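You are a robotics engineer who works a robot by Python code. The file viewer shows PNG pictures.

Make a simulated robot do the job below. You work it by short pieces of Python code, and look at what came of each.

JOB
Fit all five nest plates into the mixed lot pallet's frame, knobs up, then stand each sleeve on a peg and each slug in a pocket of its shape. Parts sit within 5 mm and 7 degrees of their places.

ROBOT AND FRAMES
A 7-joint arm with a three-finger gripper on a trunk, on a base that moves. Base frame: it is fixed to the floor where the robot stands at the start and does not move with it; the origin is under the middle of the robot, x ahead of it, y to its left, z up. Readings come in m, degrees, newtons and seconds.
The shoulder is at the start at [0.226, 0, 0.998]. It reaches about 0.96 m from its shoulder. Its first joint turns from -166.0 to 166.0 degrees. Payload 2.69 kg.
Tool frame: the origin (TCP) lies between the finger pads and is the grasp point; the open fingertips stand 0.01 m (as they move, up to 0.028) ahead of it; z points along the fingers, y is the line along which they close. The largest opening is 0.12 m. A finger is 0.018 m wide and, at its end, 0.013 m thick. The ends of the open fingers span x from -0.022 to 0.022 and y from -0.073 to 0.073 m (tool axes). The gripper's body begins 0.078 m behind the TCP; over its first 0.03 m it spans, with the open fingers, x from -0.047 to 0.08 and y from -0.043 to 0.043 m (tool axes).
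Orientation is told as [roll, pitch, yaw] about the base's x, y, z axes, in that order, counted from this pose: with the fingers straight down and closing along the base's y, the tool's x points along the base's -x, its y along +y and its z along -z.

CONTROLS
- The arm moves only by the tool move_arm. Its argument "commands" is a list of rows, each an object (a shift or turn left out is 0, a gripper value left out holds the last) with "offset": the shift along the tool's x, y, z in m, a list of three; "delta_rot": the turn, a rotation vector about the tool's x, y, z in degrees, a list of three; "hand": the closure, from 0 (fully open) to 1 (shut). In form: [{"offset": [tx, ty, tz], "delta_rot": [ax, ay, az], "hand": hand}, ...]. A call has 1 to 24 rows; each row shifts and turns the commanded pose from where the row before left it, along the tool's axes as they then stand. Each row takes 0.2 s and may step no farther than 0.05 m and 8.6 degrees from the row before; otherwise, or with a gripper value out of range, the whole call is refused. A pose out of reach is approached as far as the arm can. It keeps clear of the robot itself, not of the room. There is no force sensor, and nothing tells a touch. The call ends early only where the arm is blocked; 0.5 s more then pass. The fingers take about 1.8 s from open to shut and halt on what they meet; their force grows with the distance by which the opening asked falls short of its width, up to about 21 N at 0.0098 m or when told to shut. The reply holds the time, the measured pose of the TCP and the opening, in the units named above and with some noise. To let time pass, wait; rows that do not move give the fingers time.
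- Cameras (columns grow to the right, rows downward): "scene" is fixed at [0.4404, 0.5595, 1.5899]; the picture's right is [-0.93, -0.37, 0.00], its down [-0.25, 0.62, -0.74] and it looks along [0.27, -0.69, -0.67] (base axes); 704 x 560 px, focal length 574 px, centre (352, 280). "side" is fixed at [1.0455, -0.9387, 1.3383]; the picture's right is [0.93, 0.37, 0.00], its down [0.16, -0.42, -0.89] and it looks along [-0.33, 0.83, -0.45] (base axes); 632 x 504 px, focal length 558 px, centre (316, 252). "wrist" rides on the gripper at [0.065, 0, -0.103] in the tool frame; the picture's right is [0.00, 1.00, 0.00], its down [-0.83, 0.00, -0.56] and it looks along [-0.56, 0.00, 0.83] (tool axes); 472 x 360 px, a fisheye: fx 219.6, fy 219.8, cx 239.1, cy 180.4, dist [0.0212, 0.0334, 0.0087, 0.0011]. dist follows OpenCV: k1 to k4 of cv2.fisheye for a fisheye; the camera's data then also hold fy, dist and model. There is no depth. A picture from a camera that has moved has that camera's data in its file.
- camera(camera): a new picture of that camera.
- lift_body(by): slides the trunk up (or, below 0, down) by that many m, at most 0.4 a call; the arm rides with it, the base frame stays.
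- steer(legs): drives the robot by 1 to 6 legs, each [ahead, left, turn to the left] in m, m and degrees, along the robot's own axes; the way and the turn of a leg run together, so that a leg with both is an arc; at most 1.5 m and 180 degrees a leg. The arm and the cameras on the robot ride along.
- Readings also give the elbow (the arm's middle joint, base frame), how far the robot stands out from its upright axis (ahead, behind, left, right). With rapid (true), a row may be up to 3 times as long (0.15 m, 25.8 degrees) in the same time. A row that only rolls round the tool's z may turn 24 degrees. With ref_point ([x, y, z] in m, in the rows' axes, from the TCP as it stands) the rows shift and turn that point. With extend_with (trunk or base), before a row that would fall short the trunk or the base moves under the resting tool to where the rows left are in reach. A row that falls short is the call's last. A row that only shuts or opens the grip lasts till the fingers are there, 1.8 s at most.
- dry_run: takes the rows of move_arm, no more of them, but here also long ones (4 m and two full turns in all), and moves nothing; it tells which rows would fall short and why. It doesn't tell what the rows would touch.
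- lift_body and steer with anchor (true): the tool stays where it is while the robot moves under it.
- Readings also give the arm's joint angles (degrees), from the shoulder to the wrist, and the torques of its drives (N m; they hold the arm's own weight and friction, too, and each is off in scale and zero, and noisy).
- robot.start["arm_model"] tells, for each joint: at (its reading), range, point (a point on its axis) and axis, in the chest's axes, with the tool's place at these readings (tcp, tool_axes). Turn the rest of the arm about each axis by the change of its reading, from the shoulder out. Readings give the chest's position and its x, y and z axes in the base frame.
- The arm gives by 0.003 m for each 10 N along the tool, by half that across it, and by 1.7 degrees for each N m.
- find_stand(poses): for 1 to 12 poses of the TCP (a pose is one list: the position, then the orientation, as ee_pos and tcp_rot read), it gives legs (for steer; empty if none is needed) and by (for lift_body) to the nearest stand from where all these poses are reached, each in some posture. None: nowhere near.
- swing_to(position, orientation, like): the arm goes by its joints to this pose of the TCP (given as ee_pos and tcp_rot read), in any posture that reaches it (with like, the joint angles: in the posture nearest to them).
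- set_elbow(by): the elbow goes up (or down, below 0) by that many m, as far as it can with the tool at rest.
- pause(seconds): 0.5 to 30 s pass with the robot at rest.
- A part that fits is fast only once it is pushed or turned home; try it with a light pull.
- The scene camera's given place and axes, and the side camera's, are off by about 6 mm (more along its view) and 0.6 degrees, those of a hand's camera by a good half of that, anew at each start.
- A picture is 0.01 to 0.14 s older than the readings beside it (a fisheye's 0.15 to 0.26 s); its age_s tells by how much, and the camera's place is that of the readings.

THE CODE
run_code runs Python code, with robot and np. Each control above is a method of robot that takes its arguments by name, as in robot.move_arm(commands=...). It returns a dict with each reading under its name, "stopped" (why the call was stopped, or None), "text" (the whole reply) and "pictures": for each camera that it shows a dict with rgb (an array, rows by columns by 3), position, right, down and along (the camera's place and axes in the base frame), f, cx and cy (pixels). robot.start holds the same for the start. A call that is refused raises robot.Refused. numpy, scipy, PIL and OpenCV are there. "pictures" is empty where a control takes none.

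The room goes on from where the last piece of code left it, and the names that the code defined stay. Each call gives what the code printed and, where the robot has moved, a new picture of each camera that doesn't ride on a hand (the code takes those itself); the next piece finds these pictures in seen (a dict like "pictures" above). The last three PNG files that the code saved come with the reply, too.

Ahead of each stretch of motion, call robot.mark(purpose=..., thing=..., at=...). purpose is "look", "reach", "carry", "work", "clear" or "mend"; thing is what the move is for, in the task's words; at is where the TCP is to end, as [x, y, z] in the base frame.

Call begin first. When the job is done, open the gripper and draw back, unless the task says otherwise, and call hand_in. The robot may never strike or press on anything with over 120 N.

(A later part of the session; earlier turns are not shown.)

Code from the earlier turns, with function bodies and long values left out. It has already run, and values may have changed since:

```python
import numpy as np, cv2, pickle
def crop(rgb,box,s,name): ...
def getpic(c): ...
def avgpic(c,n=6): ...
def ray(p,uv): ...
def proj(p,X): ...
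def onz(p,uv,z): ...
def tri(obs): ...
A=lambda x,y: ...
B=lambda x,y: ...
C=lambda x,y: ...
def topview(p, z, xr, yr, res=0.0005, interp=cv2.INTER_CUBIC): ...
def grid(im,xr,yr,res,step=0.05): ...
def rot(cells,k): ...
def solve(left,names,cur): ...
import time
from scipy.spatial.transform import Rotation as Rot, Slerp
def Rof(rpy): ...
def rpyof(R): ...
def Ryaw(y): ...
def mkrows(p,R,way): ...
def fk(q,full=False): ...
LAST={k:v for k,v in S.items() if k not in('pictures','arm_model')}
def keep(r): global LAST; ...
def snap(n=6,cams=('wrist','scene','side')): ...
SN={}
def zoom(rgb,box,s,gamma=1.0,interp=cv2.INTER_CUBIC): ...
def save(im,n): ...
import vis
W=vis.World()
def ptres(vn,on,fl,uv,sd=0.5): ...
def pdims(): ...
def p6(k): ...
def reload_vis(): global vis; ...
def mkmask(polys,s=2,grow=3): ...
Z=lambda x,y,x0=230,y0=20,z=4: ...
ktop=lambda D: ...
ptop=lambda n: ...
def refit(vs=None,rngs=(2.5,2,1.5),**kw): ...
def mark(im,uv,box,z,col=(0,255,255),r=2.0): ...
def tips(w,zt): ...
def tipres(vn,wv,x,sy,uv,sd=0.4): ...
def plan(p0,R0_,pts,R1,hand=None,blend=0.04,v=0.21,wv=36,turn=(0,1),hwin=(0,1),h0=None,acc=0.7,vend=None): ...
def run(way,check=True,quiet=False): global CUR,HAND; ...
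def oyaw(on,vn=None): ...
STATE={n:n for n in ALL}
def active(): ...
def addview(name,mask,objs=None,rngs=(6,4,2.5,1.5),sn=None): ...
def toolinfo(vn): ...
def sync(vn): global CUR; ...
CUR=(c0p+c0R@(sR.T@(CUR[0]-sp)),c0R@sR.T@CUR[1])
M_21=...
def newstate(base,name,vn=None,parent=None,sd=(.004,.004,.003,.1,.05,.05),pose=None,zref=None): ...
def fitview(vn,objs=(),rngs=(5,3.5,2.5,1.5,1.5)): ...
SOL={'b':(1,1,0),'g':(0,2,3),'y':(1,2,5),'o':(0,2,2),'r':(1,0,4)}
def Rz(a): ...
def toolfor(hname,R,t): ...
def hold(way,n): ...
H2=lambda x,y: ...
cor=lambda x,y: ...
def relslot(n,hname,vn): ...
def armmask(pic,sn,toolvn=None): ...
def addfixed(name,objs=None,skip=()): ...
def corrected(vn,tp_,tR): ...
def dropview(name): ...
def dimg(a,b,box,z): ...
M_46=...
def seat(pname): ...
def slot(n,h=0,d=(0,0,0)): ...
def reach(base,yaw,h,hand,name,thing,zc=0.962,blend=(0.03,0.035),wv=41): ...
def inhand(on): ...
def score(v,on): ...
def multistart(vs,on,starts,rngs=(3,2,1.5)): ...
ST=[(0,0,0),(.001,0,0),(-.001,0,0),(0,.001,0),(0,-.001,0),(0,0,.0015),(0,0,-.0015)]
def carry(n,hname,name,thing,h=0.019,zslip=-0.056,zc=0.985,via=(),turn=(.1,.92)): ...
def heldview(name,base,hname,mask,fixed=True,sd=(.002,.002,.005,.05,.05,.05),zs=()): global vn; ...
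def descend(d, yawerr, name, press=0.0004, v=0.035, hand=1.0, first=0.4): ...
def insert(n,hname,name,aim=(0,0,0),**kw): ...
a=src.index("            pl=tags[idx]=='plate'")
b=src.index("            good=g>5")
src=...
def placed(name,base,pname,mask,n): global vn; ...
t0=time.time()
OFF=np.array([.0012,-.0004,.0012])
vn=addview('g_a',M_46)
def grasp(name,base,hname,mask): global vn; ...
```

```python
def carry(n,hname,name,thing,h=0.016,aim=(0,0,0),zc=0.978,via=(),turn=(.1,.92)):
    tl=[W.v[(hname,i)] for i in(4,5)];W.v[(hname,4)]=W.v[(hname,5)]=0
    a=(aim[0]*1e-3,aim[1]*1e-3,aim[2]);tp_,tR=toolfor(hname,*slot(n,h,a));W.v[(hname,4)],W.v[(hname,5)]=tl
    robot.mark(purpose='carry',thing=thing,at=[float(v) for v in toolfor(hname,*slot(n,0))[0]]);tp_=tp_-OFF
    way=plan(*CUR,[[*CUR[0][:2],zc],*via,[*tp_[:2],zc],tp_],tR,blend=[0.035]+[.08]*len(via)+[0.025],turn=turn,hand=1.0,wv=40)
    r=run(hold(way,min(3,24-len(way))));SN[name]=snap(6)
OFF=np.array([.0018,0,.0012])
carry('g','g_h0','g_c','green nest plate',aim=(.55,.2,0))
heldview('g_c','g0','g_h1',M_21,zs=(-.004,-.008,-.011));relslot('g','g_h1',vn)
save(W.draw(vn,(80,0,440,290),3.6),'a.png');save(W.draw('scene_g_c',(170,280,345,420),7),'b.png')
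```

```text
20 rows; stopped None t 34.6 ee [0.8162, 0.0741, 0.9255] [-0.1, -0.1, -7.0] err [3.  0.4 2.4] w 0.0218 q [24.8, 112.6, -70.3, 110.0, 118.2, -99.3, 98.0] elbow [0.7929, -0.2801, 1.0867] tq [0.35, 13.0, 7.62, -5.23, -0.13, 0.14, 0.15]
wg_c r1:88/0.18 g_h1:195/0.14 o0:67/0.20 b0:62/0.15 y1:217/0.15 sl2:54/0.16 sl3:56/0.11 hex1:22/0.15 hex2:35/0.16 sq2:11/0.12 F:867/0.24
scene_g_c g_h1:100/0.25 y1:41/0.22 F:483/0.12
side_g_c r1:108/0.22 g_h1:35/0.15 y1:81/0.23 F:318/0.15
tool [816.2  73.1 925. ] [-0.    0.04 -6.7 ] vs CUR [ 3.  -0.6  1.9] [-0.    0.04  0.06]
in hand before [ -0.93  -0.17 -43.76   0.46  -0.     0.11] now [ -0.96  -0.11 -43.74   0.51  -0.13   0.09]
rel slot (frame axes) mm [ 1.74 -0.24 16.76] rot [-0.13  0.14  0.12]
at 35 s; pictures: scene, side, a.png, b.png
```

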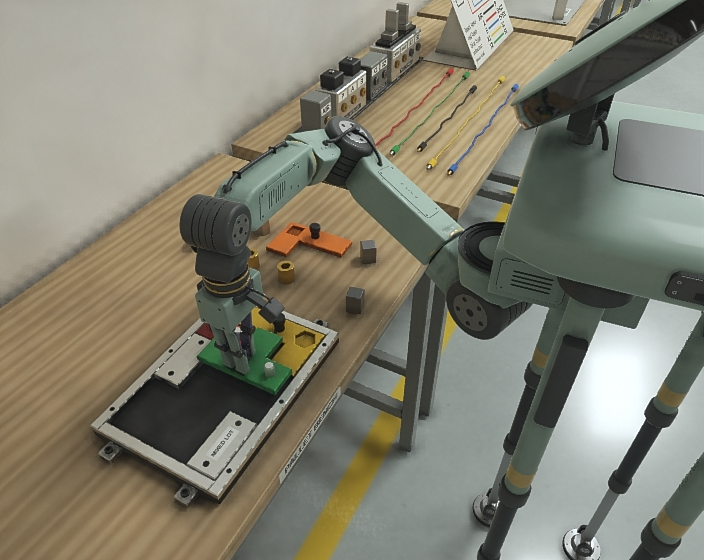

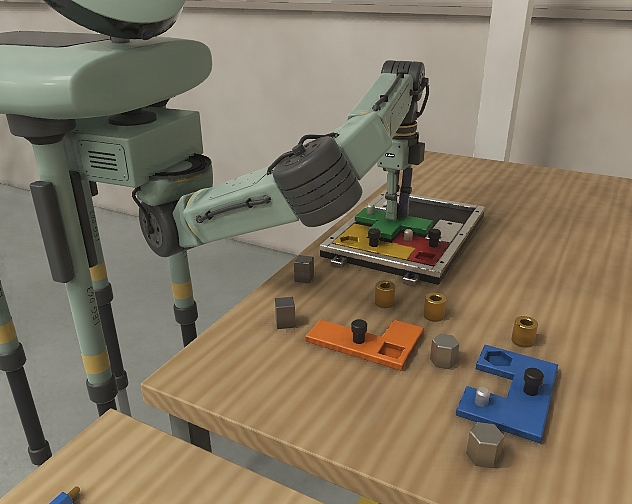

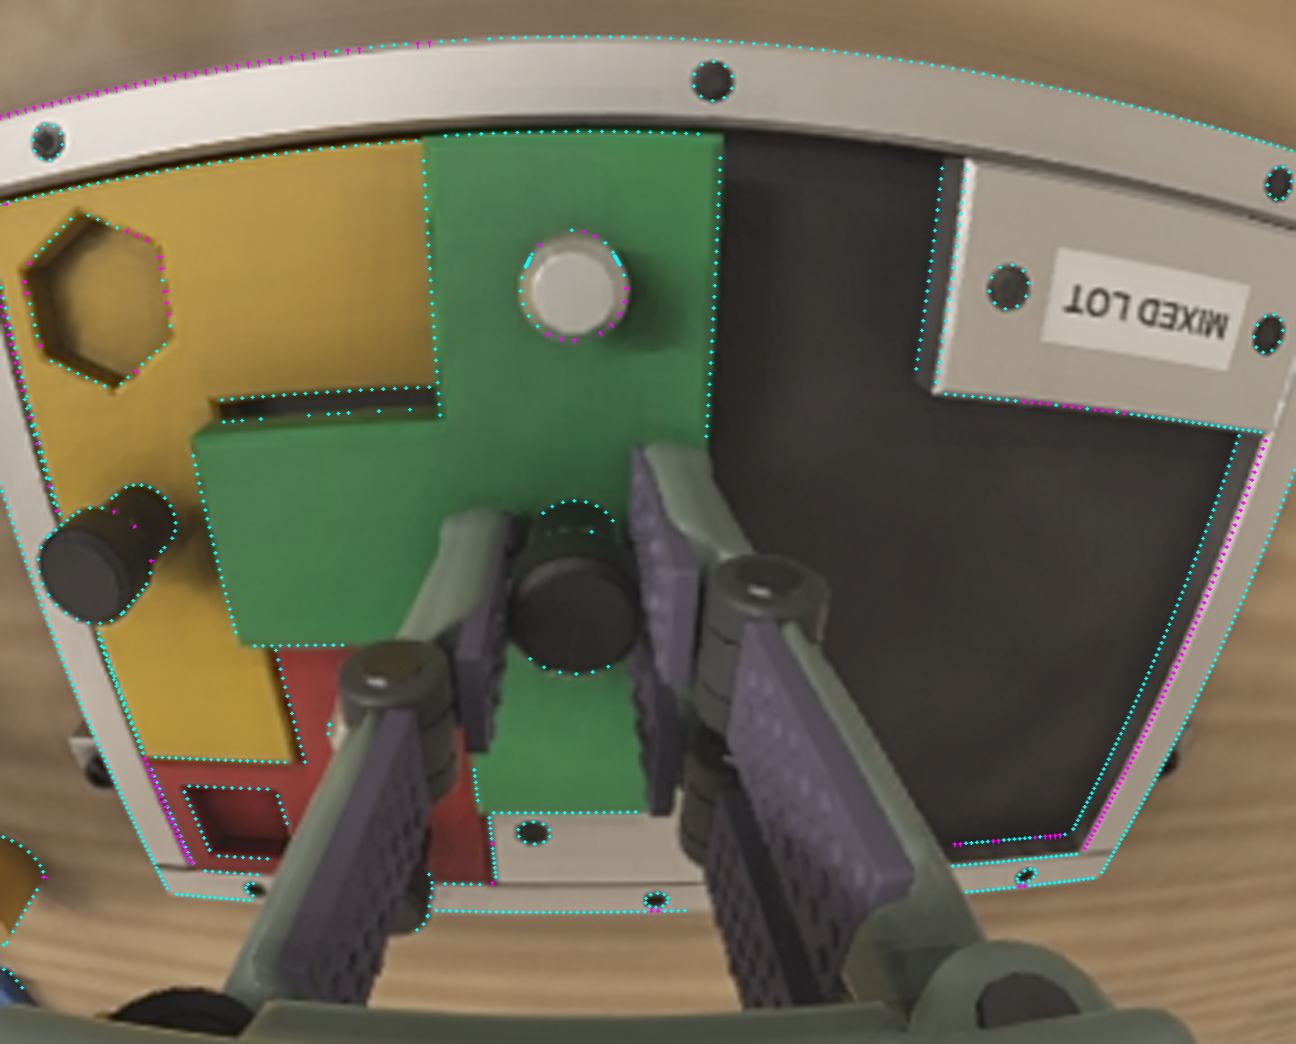

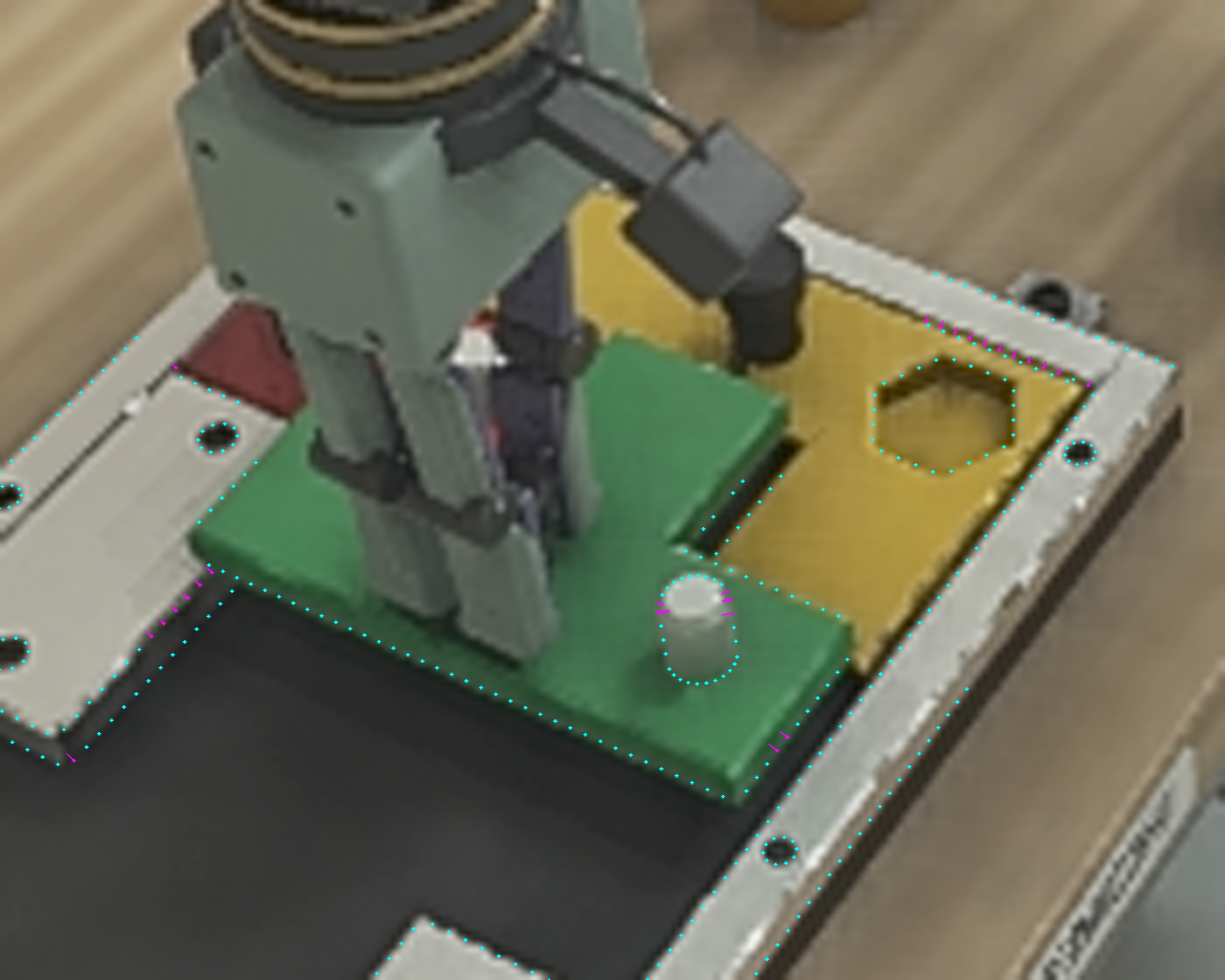

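```python
def localfit(vs,objs,rngs=(1.5,1.5)):
    for rng in rngs:
        for v in vs: W.measure(v,rng)
        W.solve(free=lambda k:isinstance(k,tuple) and (k[0] in vs and k[0][0]=='w' or k[0] in objs),keys=[k for k in W.obs if k[0] in vs or k[1] in objs],c=rng/3)
def polyF(n,d):
    k,R_,C_=SOL[n];p=W.v['p'];P=vis.offs(vis.OUT[n]*p,-W.v['g'])*1e3
    return P@Rz(90*k+d[2])[:2,:2].T+np.array([(1.5-R_)*p*1e3+d[0],(2.5-C_)*p*1e3+d[1]])
def relq(n,on):
    R,t=W.objRT(on,vn);A_,b=slot(n);F,_=W.objRT('F');d=F.T@(t-b)*1e3
    return np.array([d[0],d[1],Rot.from_matrix(F.T@R@A_.T@F).as_rotvec(degrees=True)[2]])
def sdist(Q,P):
    a=P[None];b=np.roll(P,-1,0)[None];q=Q[:,None];u=np.clip(((q-a)*(b-a)).sum(-1)/((b-a)**2).sum(-1),0,1)
    d=np.linalg.norm(q-a-u[...,None]*(b-a),axis=-1).min(1)
    cr=((a[...,1]>q[...,1])!=(b[...,1]>q[...,1]))&(q[...,0]<(b[...,0]-a[...,0])*(q[...,1]-a[...,1])/(b[...,1]-a[...,1]+1e-12)+a[...,0])
    return np.where(cr.sum(1)%2==1,-d,d)
def dense(P): return np.vstack([P[i]+(P[(i+1)%len(P)]-P[i])*u for i in range(len(P)) for u in(0,.04,.3,.5,.7,.96)])
def obstacles(n):
    p=W.v['p']*1e3;e=W.v['eb']*1e3
    return [vis.rect(p+e,2*p+5,-p+e,p-e),vis.rect(-2*p-5,-p-e,p+e,3*p+5)]+[polyF(m,relq(m,STATE[m+'0'])) for m in SOL if m!=n and W.objs[STATE[m+'0']]['parent']=='F']
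def clear(n,d,O):
    P=polyF(n,d);p=W.v['p']*1e3;e=W.v['e']*1e3;Q=dense(P)
    c=min((2*p+e-np.abs(P[:,0])).min(),(3*p+e-np.abs(P[:,1])).min())
    for o in O: c=min(c,sdist(Q,o).min(),sdist(o,P).min())
    return c
def bestaim(n):
    O=obstacles(n);from scipy.optimize import minimize
    f=lambda d:-clear(n,d,O)+.1*(d[0]**2+d[1]**2)+.3*d[2]**2
    r=min([minimize(f,x0,method='Nelder-Mead',options=dict(initial_simplex=np.array(x0)+np.vstack([[0,0,0],np.diag([.5,.5,.2])]),xatol=.02,fatol=.005)) for x0 in([0,0,0],[.5,.5,0])],key=lambda r:r.fun)
    print('aim',r.x.round(2),'clearance',round(clear(n,r.x,O),2),'x range',[round(x,1) for x in np.arange(-3,3,.1) if clear(n,(x,r.x[1],r.x[2]),O)>0][::100],[round(x,1) for x in np.arange(3,-3,-.1) if clear(n,(x,r.x[1],r.x[2]),O)>0][::100],'y range',[round(x,1) for x in np.arange(-3,3,.1) if clear(n,(r.x[0],x,r.x[2]),O)>0][::100],[round(x,1) for x in np.arange(3,-3,-.1) if clear(n,(r.x[0],x,r.x[2]),O)>0][::100]);return r.x
localfit([vn,'scene_g_c','side_g_c'],['r1','y1','g_h1']);print(relq('r','r1'),relq('y','y1'));relslot('g','g_h1',vn)
aim=bestaim('g')
def lineup(n,hname,name,aim,h=0.0128):
    d,e=relslot(n,hname,vn);F=W.objRT('F')[0];d=F@(d-np.array([aim[0]*1e-3,aim[1]*1e-3,h]));ye=e[2]-aim[2]
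    if abs(ye)<.2: ye=0
    w=(CUR[0]-d,Rz(-ye)@CUR[1],1.0);r=run([w]*4);SN[name]=snap(6)
lineup('g','g_h1','g_l',aim)
def quick(name,hname,mask):
    global vn
    vn='w'+name;W.view(vn,'wrist',SN[name]['wrist'],active(),mask)
    W.views[vn]['skip']={hname};fitview(vn,rngs=(4,3,2,1.5));W.views[vn]['skip']=set();fitview(vn,rngs=(1.5,));W.stats([vn]);toolinfo(vn)
quick('g_l','g_h1',M_21);relslot('g','g_h1',vn);print('clearance now',clear('g',relq('g','g_h1'),obstacles('g')))
save(W.draw(vn,(80,0,440,290),3.6),'a.png')
```

```text
[ 0.29605647  0.21424325 -0.12249544] [ 0.96534892  0.50119759 -0.27289667]
rel slot (frame axes) mm [ 1.72 -0.22 16.75] rot [-0.13  0.14  0.11]
aim [0.48 0.16 0.07] clearance 0.84 x range [np.float64(-0.3)] [np.float64(1.3)] y range [np.float64(-0.7)] [np.float64(3.0)]
rel slot (frame axes) mm [ 1.72 -0.22 16.75] rot [-0.13  0.14  0.11]
4 rows; stopped None t 35.5 ee [0.8167, 0.0747, 0.9217] [-0.1, -0.1, -7.0] err [4.7 0.5 2.6] w 0.0218 q [24.7, 112.3, -70.7, 110.4, 117.8, -98.9, 98.3] elbow [0.7926, -0.2779, 1.0846] tq [0.49, 12.52, 7.57, -5.23, -0.13, 0.09, 0.04]
wg_l r1:92/0.17 g_h1:189/0.15 o0:61/0.26 b0:62/0.18 y1:219/0.17 sl2:54/0.16 sl3:56/0.15 hex1:22/0.19 hex2:36/0.12 sq2:9/0.08 F:876/0.23
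tool [815.7  74.  920.6] [-0.01  0.03 -6.67] vs CUR [ 3.8 -0.3  1.4] [-0.01  0.03  0.09]
rel slot (frame axes) mm [ 1.23  0.59 12.31] rot [-0.13  0.13  0.15]
clearance now 0.05340883868619528
at 36 s; pictures: scene, side, a.png
```

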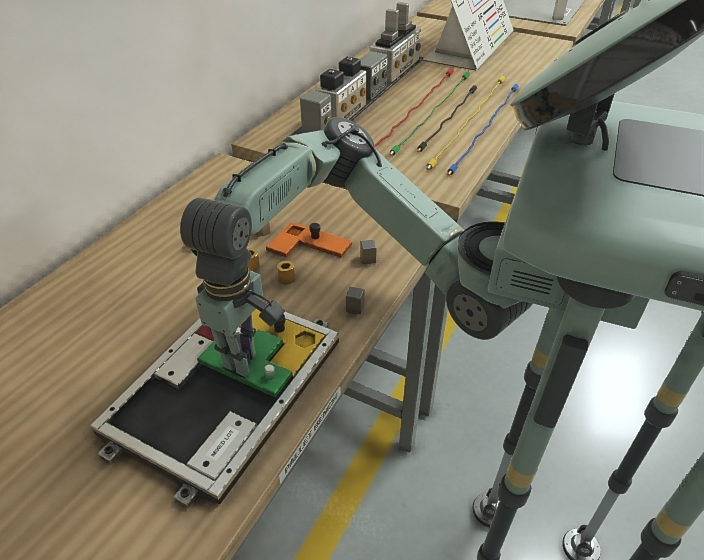

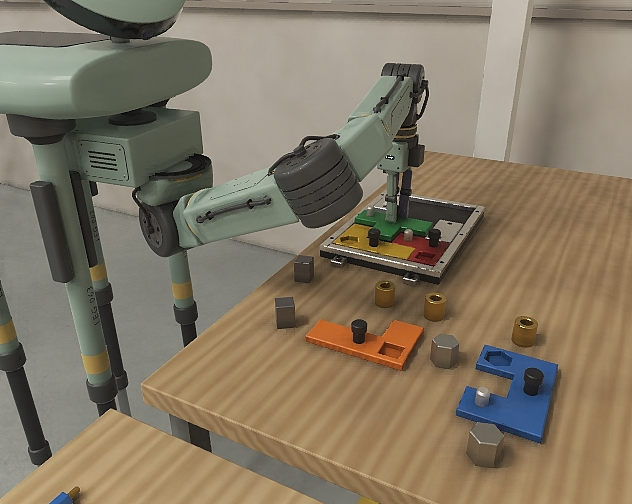

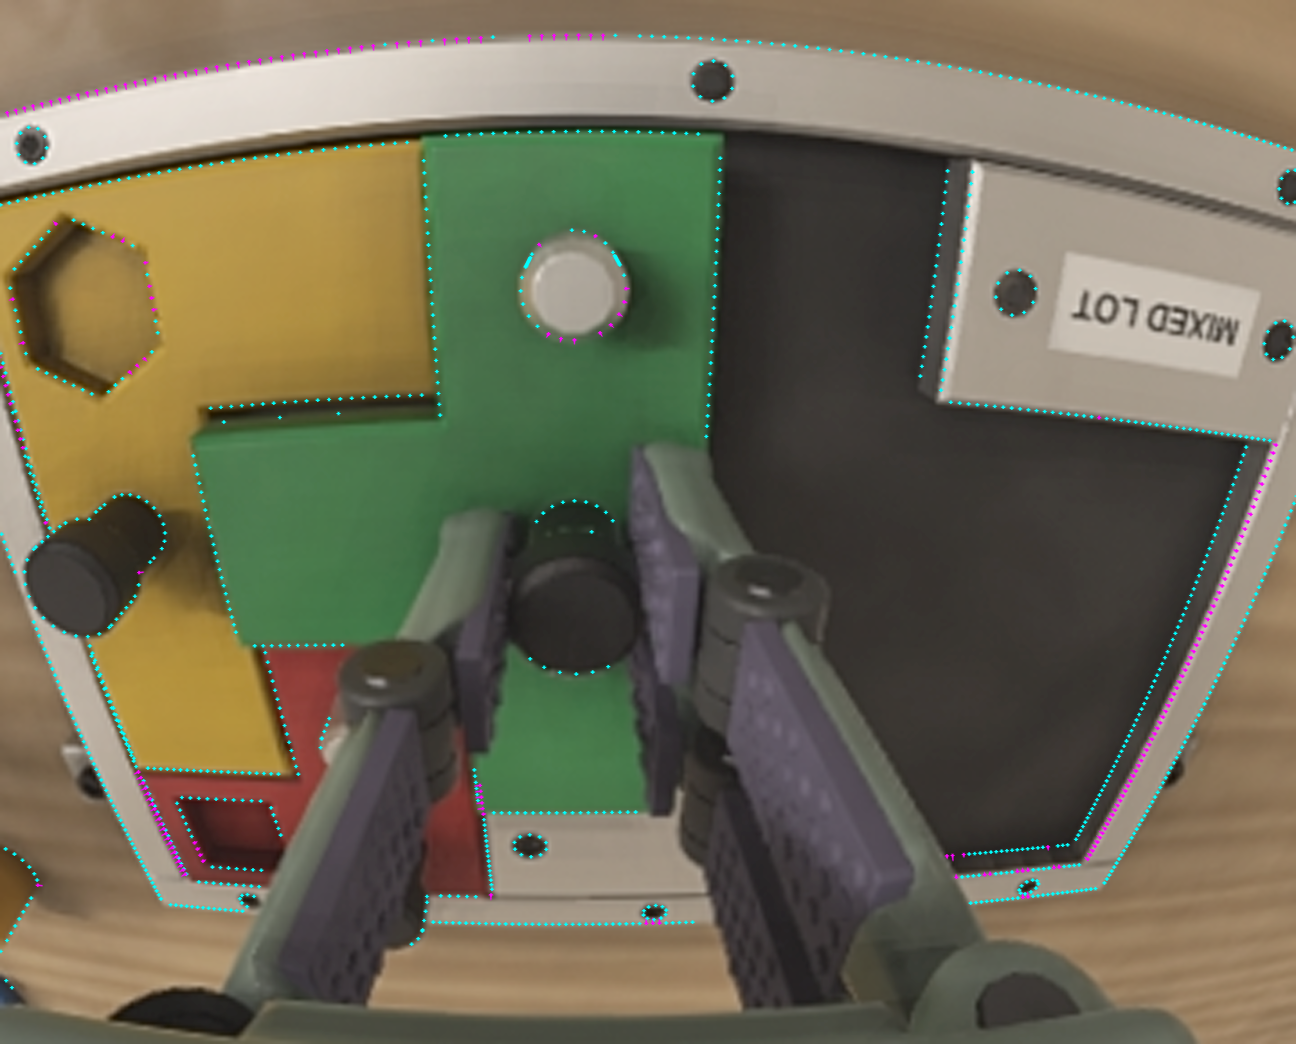

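```python
def drop(n,hname,name,aim,press=0.0003):
    d,e=relslot(n,hname,vn);F=W.objRT('F')[0];d=F@(d-np.array([aim[0]*1e-3,aim[1]*1e-3,0]));ye=e[2]-aim[2]
    if abs(ye)<.25: ye=0
    R1=Rz(-ye)@CUR[1];dz=d[2]+press
    way=[(CUR[0]-np.array([d[0],d[1],dz*s]),R1,1.0) for s in(.06,.3,.68,1,1,1)]
    r=run(way);SN[name]=snap(6)
drop('g','g_h1','g_d',(0.15,0.2,0.1))
quick('g_d','g_h1',M_21);relslot('g','g_h1',vn)
save(W.draw(vn,(80,0,440,290),3.6),'a.png');save(zoom(SN['g_d']['scene']['rgb'],(170,280,345,420),6,.8),'b.png')
```

```text
rel slot (frame axes) mm [ 1.23  0.59 12.31] rot [-0.13  0.13  0.15]
6 rows; stopped None t 36.8 ee [0.8146, 0.0745, 0.9085] [-0.1, -0.2, -7.1] err [3.7 0.5 2. ] w 0.0218 q [24.8, 111.3, -71.6, 111.7, 116.7, -97.9, 98.9] elbow [0.7959, -0.2798, 1.078] tq [-0.65, 12.83, 6.17, -5.36, 0.12, 0.1, 0.13]
wg_d r1:99/0.19 g_h1:184/0.19 o0:48/0.15 b0:51/0.21 y1:226/0.24 sl2:54/0.16 sl3:56/0.16 hex1:15/0.25 hex2:33/0.15 sq2:3/0.13 F:902/0.25
tool [814.5  74.1 908.2] [ 0.01  0.01 -6.73] vs CUR [3.7 0.2 1.7] [0.01 0.01 0.03]
rel slot (frame axes) mm [ 0.02  0.62 -0.05] rot [-0.11  0.11  0.09]
at 37 s; pictures: scene, side, a.png, b.png
```

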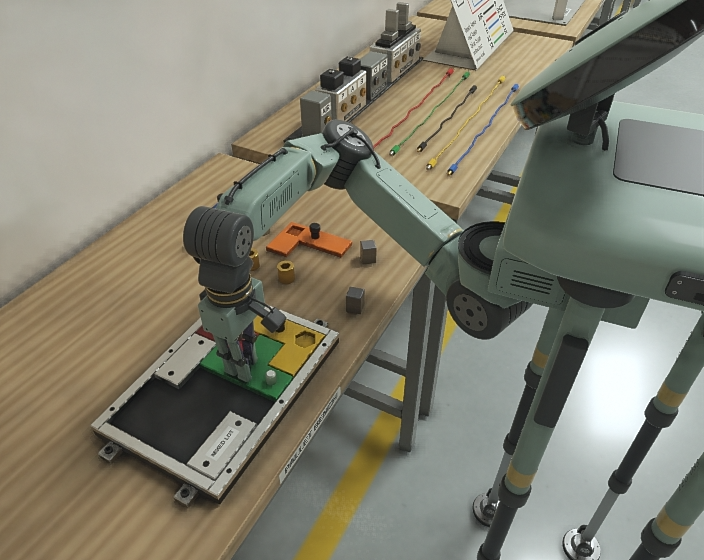

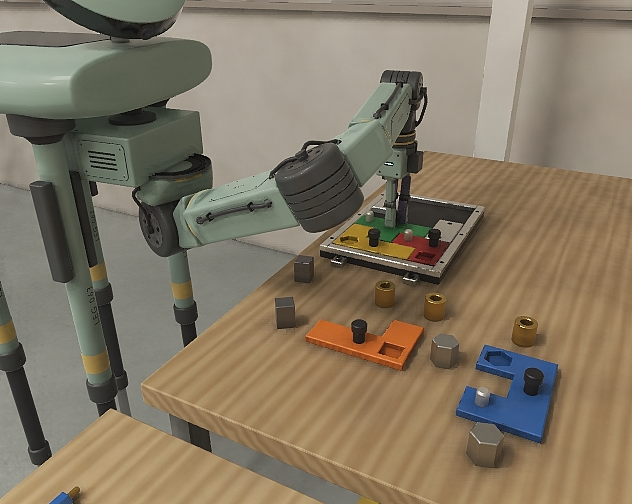

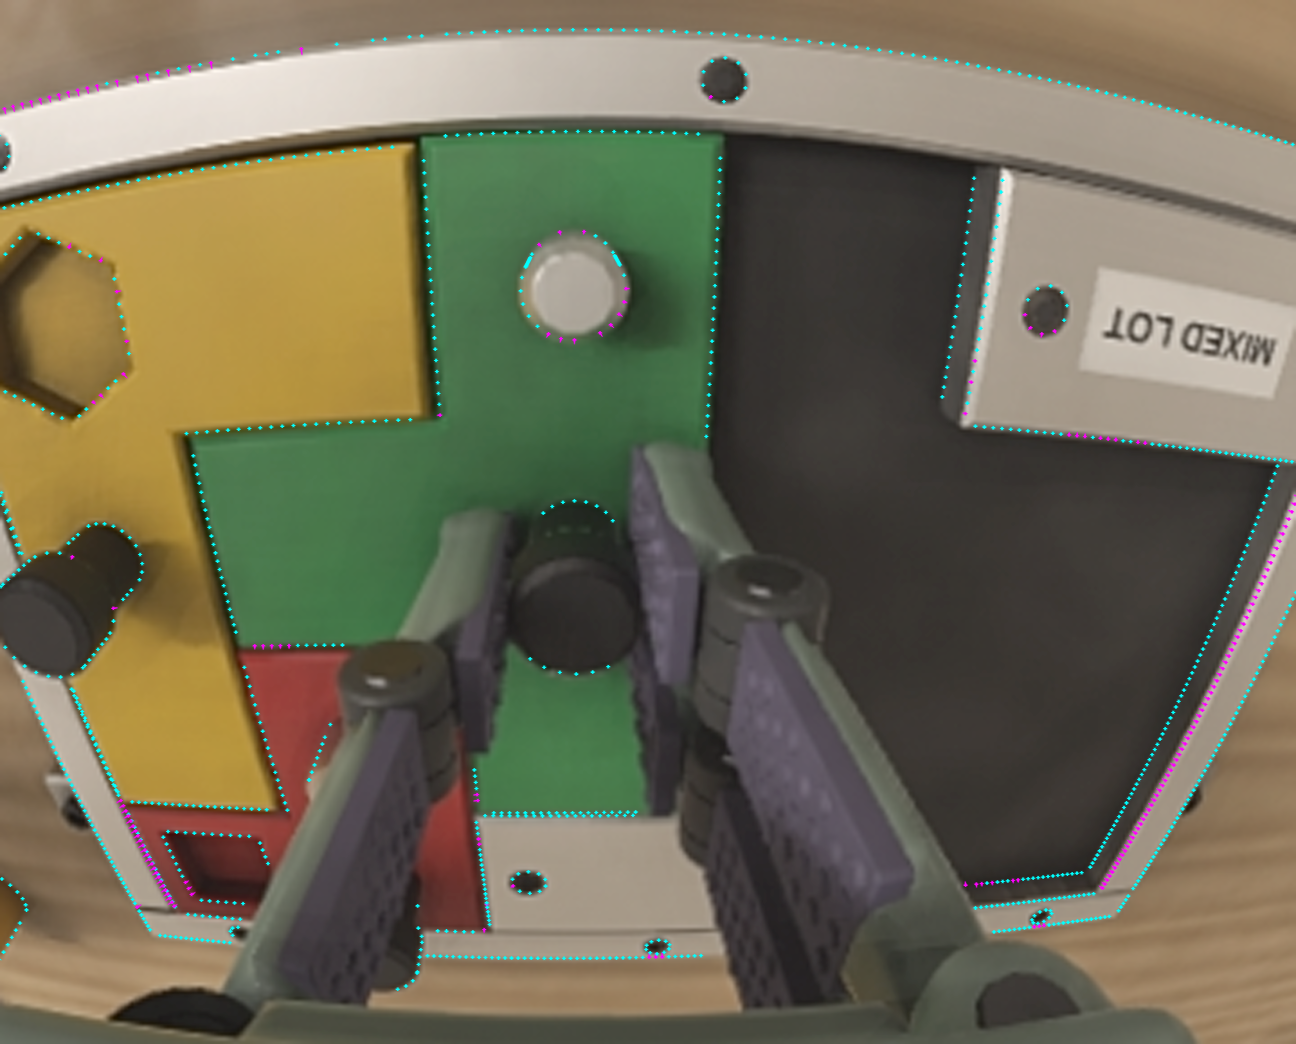

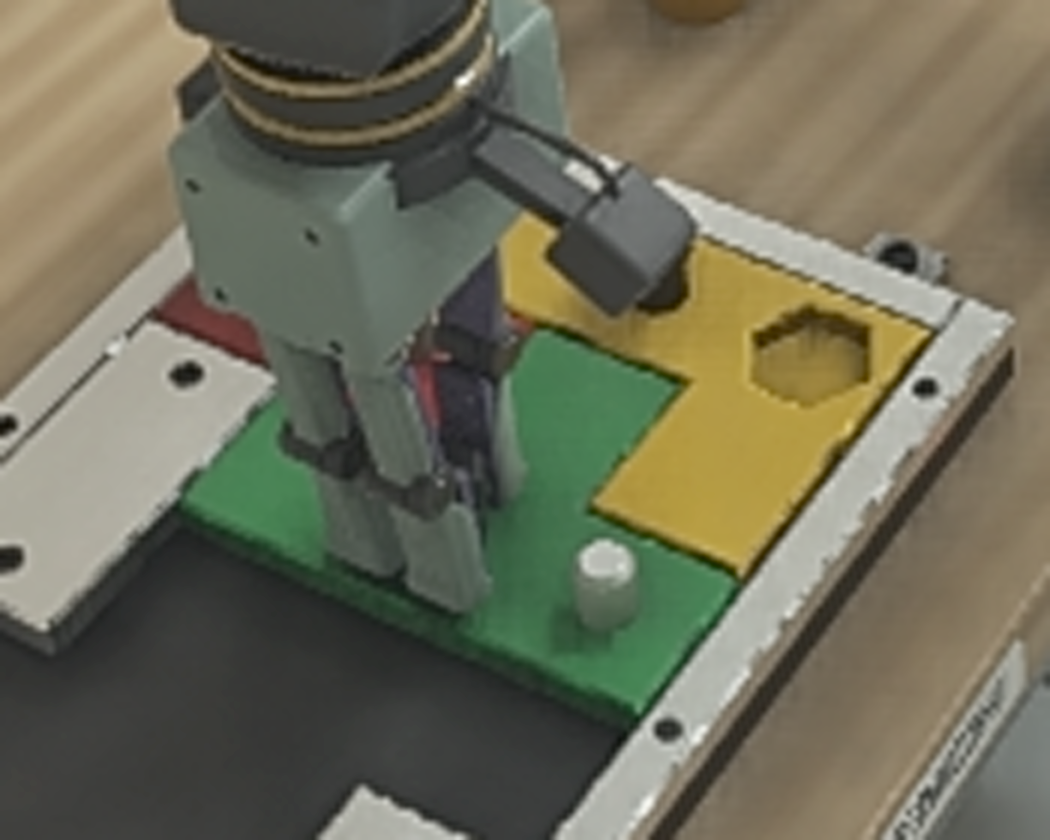

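```python
def release(thing,name,hand=0.62):
    robot.mark(purpose='clear',thing=thing,at=[float(CUR[0][0]),float(CUR[0][1]),0.96])
    r=run([(CUR[0],CUR[1],hand)]);SN[name]=snap(6)
release('green nest plate','g_o')
dropview('g_l');dropview('g_d')
placed('g_o','g0','g1',M_46,'g');seat('g1');localfit([vn,'scene_g_o','side_g_o'],['r1','y1','g1']);print([relq(n,n+'1').round(2) for n in 'ryg'])
def dry(seq):
    print(robot.dry_run(commands=mkrows(*CUR,[(np.array(s[:3]),Ryaw(s[3])) for s in seq]))['text'])
k=W.objRT('o0')[1];s=slot('o')[1];print(k,s)
dry([(*CUR[0][:2],.962,-6.7),(k[0],k[1],.962,-51),(k[0],k[1],.893,-51),(k[0],k[1],.978,-51),(s[0],s[1],.978,-51.3),(s[0],s[1],.908,-51.3)])
save(W.draw(vn,(40,0,440,290),3.3),'a.png')
```

```text
1 rows; stopped None t 37.6 ee [0.8141, 0.0752, 0.9071] [-0.1, -0.2, -7.1] err [3.2 1.2 0.6] w 0.0457 q [24.8, 111.3, -71.7, 111.8, 116.7, -97.8, 99.0] elbow [0.7967, -0.2818, 1.0763] tq [0.19, 12.44, 7.27, -5.04, -0.09, 0.19, 0.11]
scene_g_o g1:53/0.25 y1:29/0.31 F:468/0.12
side_g_o r1:108/0.17 g1:16/0.10 y1:56/0.25 F:284/0.15
wg_o r1:81/0.20 g1:233/0.26 o0:54/0.18 b0:50/0.29 y1:220/0.25 sl2:54/0.13 sl3:56/0.20 hex1:14/0.18 hex2:34/0.19 F:882/0.21
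tool [814.4  74.2 907. ] [ 0.02 -0.   -6.71] vs CUR [3.5 0.2 0.5] [ 0.02 -0.    0.06]
rel slot (frame axes) mm [-0.01  0.42  0.03] rot [-0.03  0.13 -0.03]
[array([ 0.31,  0.23, -0.12]), array([ 0.92,  0.51, -0.19]), array([-0.02,  0.41, -0.03])]
[ 0.8624318  -0.3018299   0.84843114] [0.81895049 0.12325087 0.8645233 ]
every row is in reach
at 38 s; pictures: scene, side, a.png
```

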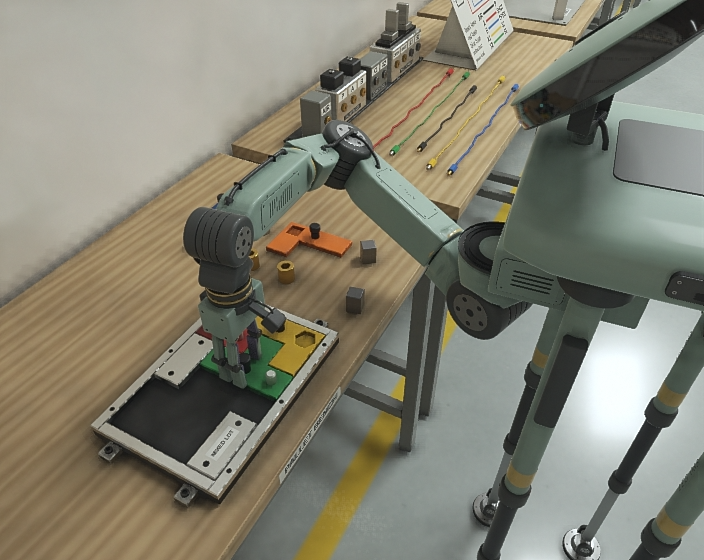

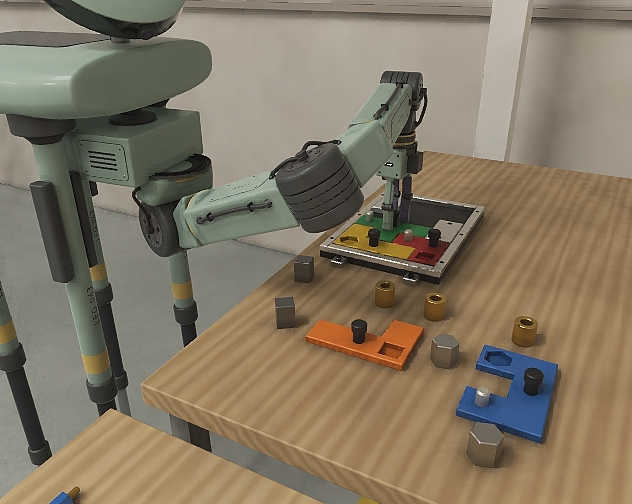

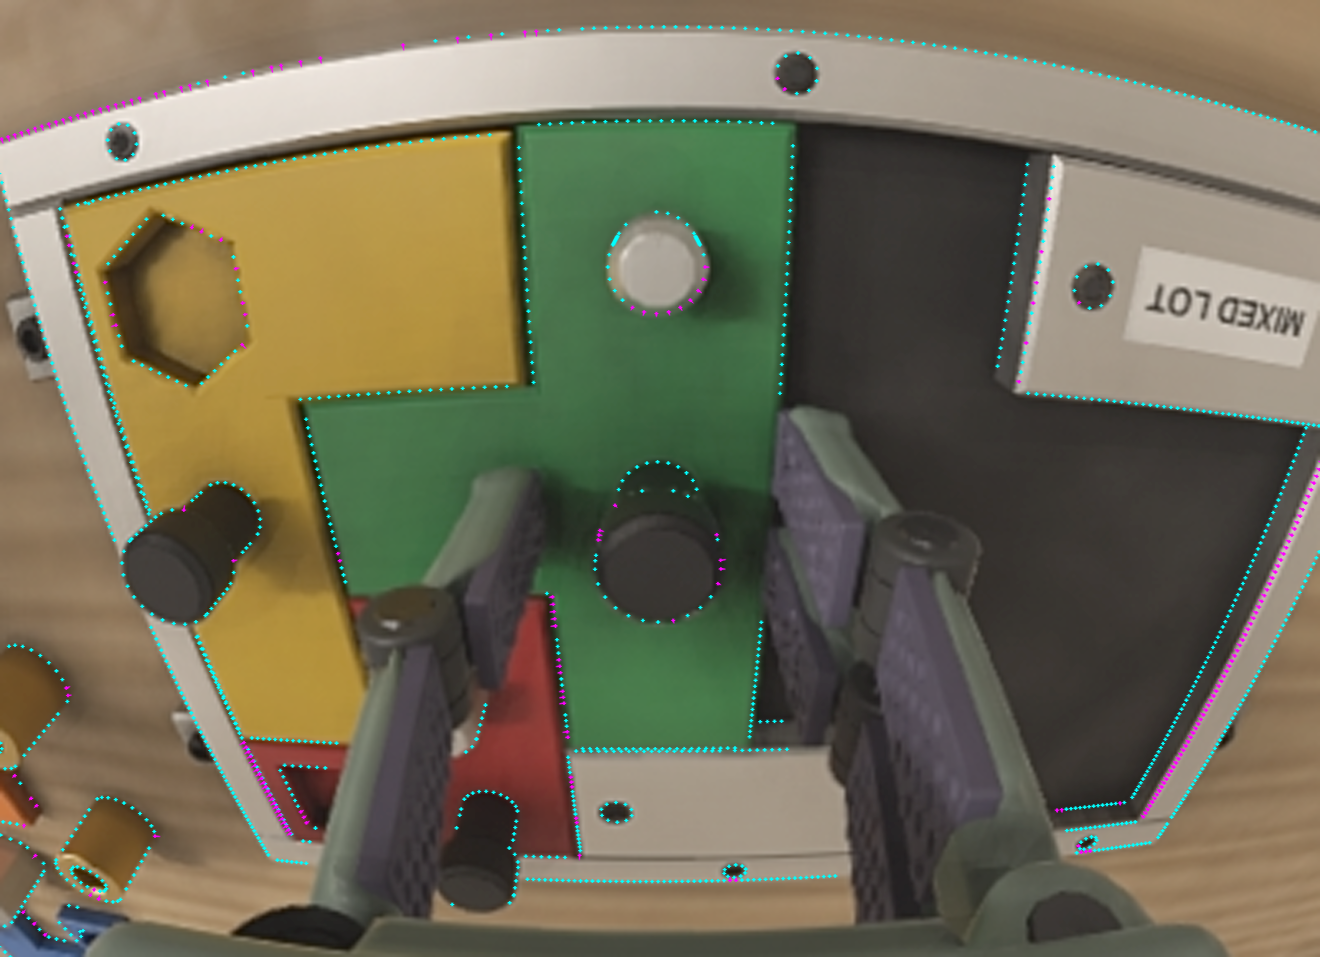

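```python
ERR=[((.719,-.414,.892),(.2,-.5,-.2)),((.907,.012,.925),(1.8,-.2,.2)),((.905,.014,.918),(2.6,-.6,.5)),((1.029,-.043,.893),(1.8,-1.2,1.7)),((.80,-.026,.939),(.9,-.1,1.7)),((.801,-.026,.909),(2.2,.8,2)),((.905,-.401,.892),(1.9,-1.7,.1)),((.813,.074,.923),(3,-.6,1.9)),((.811,.074,.907),(3.6,.1,1.2))]
def note_err():
    ERR.append((tuple(CUR[0]),tuple((W.tool(vn)[1]-CUR[0])*1e3)))
def offat(p):
    P=np.array([e[0] for e in ERR])[:,:2];E=np.array([e[1] for e in ERR]);q=np.array(p)[None,:2];m=E.mean(0)
    K=lambda a,b:1.0*np.exp(-((a[:,None]-b[None])**2).sum(-1)/2/.3**2)
    return (m+(K(q,P)@np.linalg.solve(K(P,P)+.4*np.eye(len(P)),E-m))[0])*1e-3
OFF=offat(W.objRT('o0')[1]);print(OFF)
r=reach('o0',oyaw('o0')-45,0.045,0.62,'o_a','orange nest plate')
vn=addview('o_a',M_46);W.stats([vn]);toolinfo(vn);inhand('o0');note_err()
save(W.draw(vn,(0,0,472,290),3),'a.png')
```

```text
[ 0.00126201 -0.00086783  0.00048717]
16 rows; stopped None t 40.9 ee [0.8625, -0.3028, 0.8919] [0.0, -0.1, -51.2] err [ 1.3 -1.8 -1. ] w 0.0457 q [80.3, 106.9, -70.5, 115.2, 113.8, -99.5, 90.5] elbow [0.5684, -0.5009, 1.054] tq [0.19, 12.28, 6.99, -3.87, -0.14, 0.27, 0.14]
wo_a o0:203/0.21 b0:86/0.13 sl1:54/0.13 sl2:65/0.16 sl3:37/0.37 hex2:16/0.17 sq1:39/0.49
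tool [ 862.3 -302.2  893.6] [  0.05   0.24 -50.8 ] vs CUR [ 1.1 -1.2  0.6] [ 0.05  0.24 -0.02]
o0 under hand [  0.01   0.3  -45.16] [-0.2  -0.14 45.02]
at 41 s; pictures: scene, side, a.png
```

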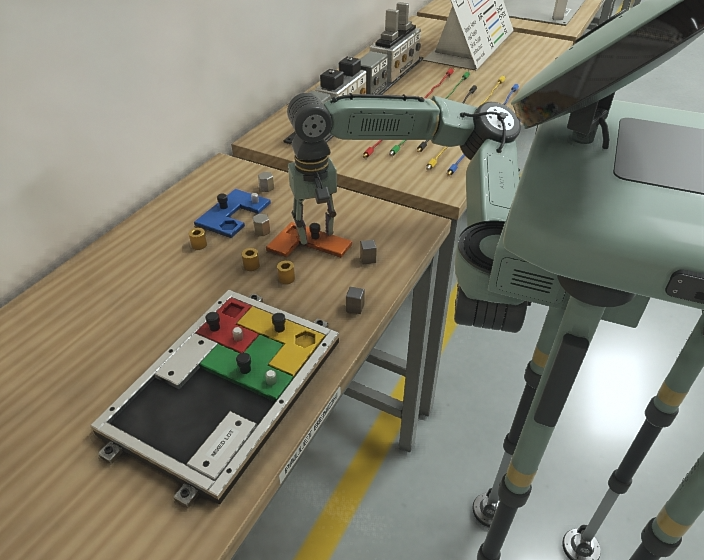

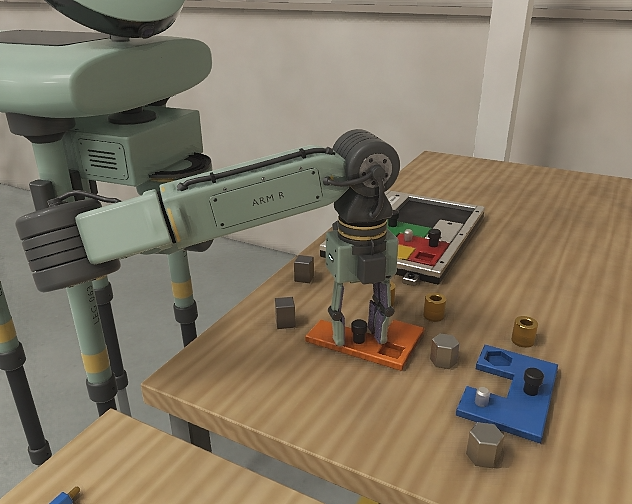

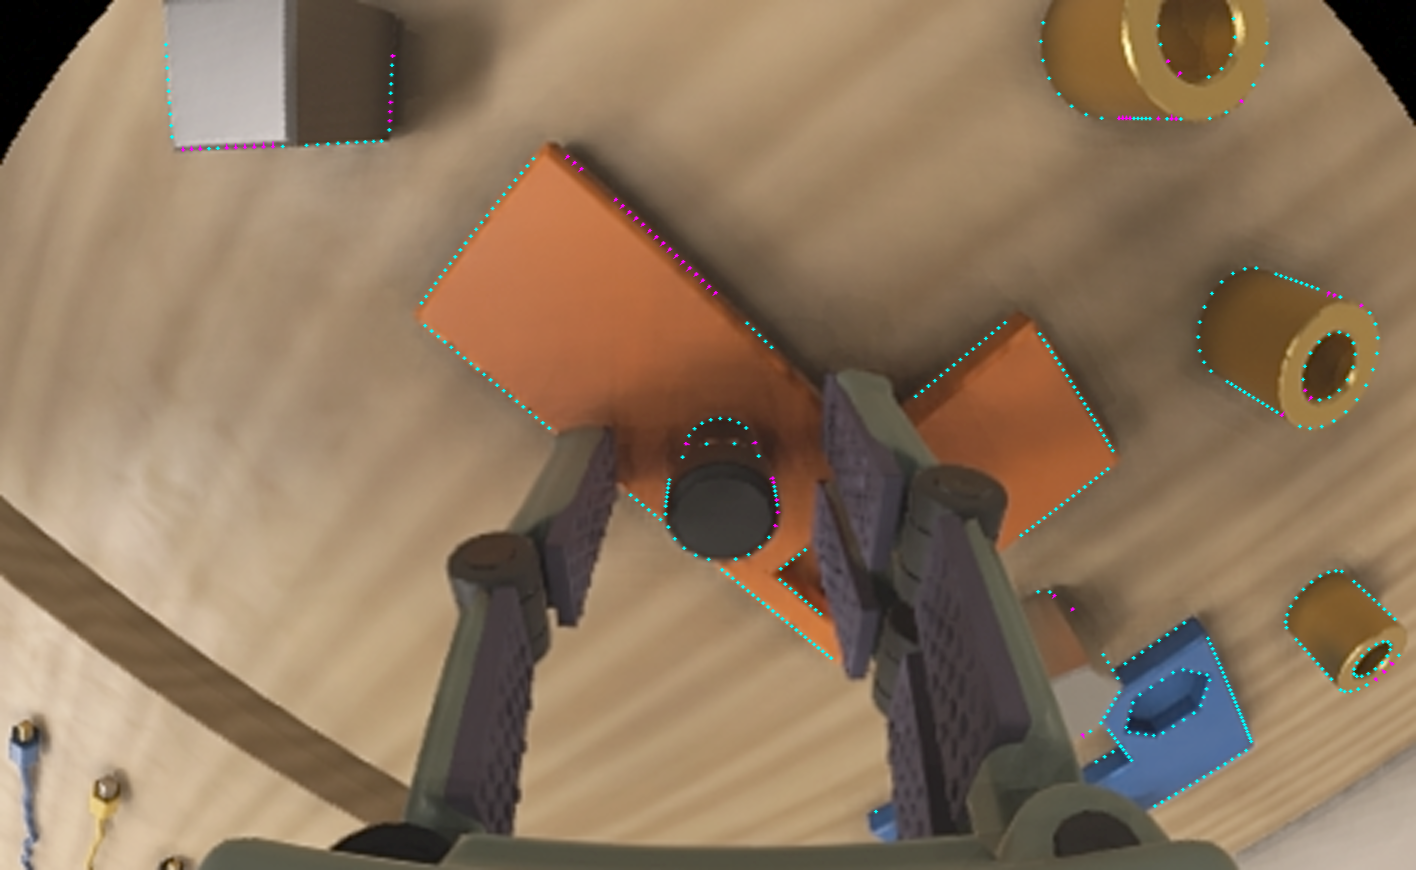

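```python
grasp('o_g','o0','o_h0',M_21)
assert 0.0195<LAST['grip_width']<0.023 and np.abs(W.get('o_h0')[:2]).max()<.002
aim=bestaim('o');OFF=offat(slot('o')[1]);print(OFF)
carry('o','o_h0','o_c','orange nest plate',aim=aim,h=0.015)
heldview('o_c','o0','o_h1',M_21,zs=(-.004,));note_err()
localfit([vn,'scene_o_c','side_o_c'],['r1','y1','g1','o_h1']);relslot('o','o_h1',vn);aim=bestaim('o');print('clearance now',clear('o',relq('o','o_h1'),obstacles('o')))
save(W.draw(vn,(60,0,440,290),3.6),'a.png');save(W.draw('scene_o_c',(140,290,315,430),7),'b.png')
```

```text
2 rows; stopped None t 42.1 ee [0.8624, -0.3028, 0.892] [0.0, 0.0, -51.1] err [ 1.2 -1.8 -0.9] w 0.0213 q [80.3, 106.9, -70.5, 115.2, 113.8, -99.5, 90.6] elbow [0.5684, -0.5009, 1.054] tq [-0.54, 12.41, 6.87, -4.05, -0.18, 0.22, 0.08]
wo_g b0:87/0.14 sl1:52/0.12 sl2:65/0.19 sl3:36/0.45 hex2:29/0.10 sq1:40/0.45 o_h0:175/0.21
in hand [  0.2   -0.8  -44.68  45.65   0.8   -0.07]
aim [ 0.02  0.05 -0.02] clearance 1.27 x range [np.float64(-1.8)] [np.float64(1.3)] y range [np.float64(-1.2)] [np.float64(1.3)]
[ 0.00271534 -0.00010966  0.00134268]
18 rows; stopped None t 45.8 ee [0.8197, 0.1231, 0.9234] [-0.3, 0.2, -52.3] err [ 2.9 -1.   0.5] w 0.0213 q [16.2, 113.0, -73.9, 103.7, 116.7, -98.9, 144.8] elbow [0.8052, -0.2324, 1.088] tq [-0.28, 13.8, 7.45, -5.18, -0.15, 0.14, 0.14]
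wo_c r1:83/0.24 g1:117/0.33 o_h1:177/0.23 y1:149/0.22 sq1:16/0.07 sq2:40/0.16 F:606/0.31
scene_o_c r1:4/0.25 g1:66/0.23 o_h1:84/0.24 y1:102/0.20 F:461/0.12
side_o_c r1:108/0.20 g1:44/0.45 o_h1:64/0.30 y1:101/0.21 F:315/0.14
tool [819.2 123.4 924.4] [ -0.19   0.33 -51.97] vs CUR [ 2.5 -0.7  1.6] [-0.19  0.33 -0.  ]
in hand before [  0.2   -0.8  -44.68  45.65   0.8   -0.07] now [  0.16  -0.4  -44.24  45.53   0.21  -0.37]
rel slot (frame axes) mm [-0.21 -0.13 15.68] rot [-0.02 -0.02 -0.15]
aim [ 0.    0.07 -0.03] clearance 1.24 x range [np.float64(-1.8)] [np.float64(1.3)] y range [np.float64(-1.1)] [np.float64(1.3)]
clearance now 1.1116876319335185
at 46 s; pictures: scene, side, a.png, b.png
```

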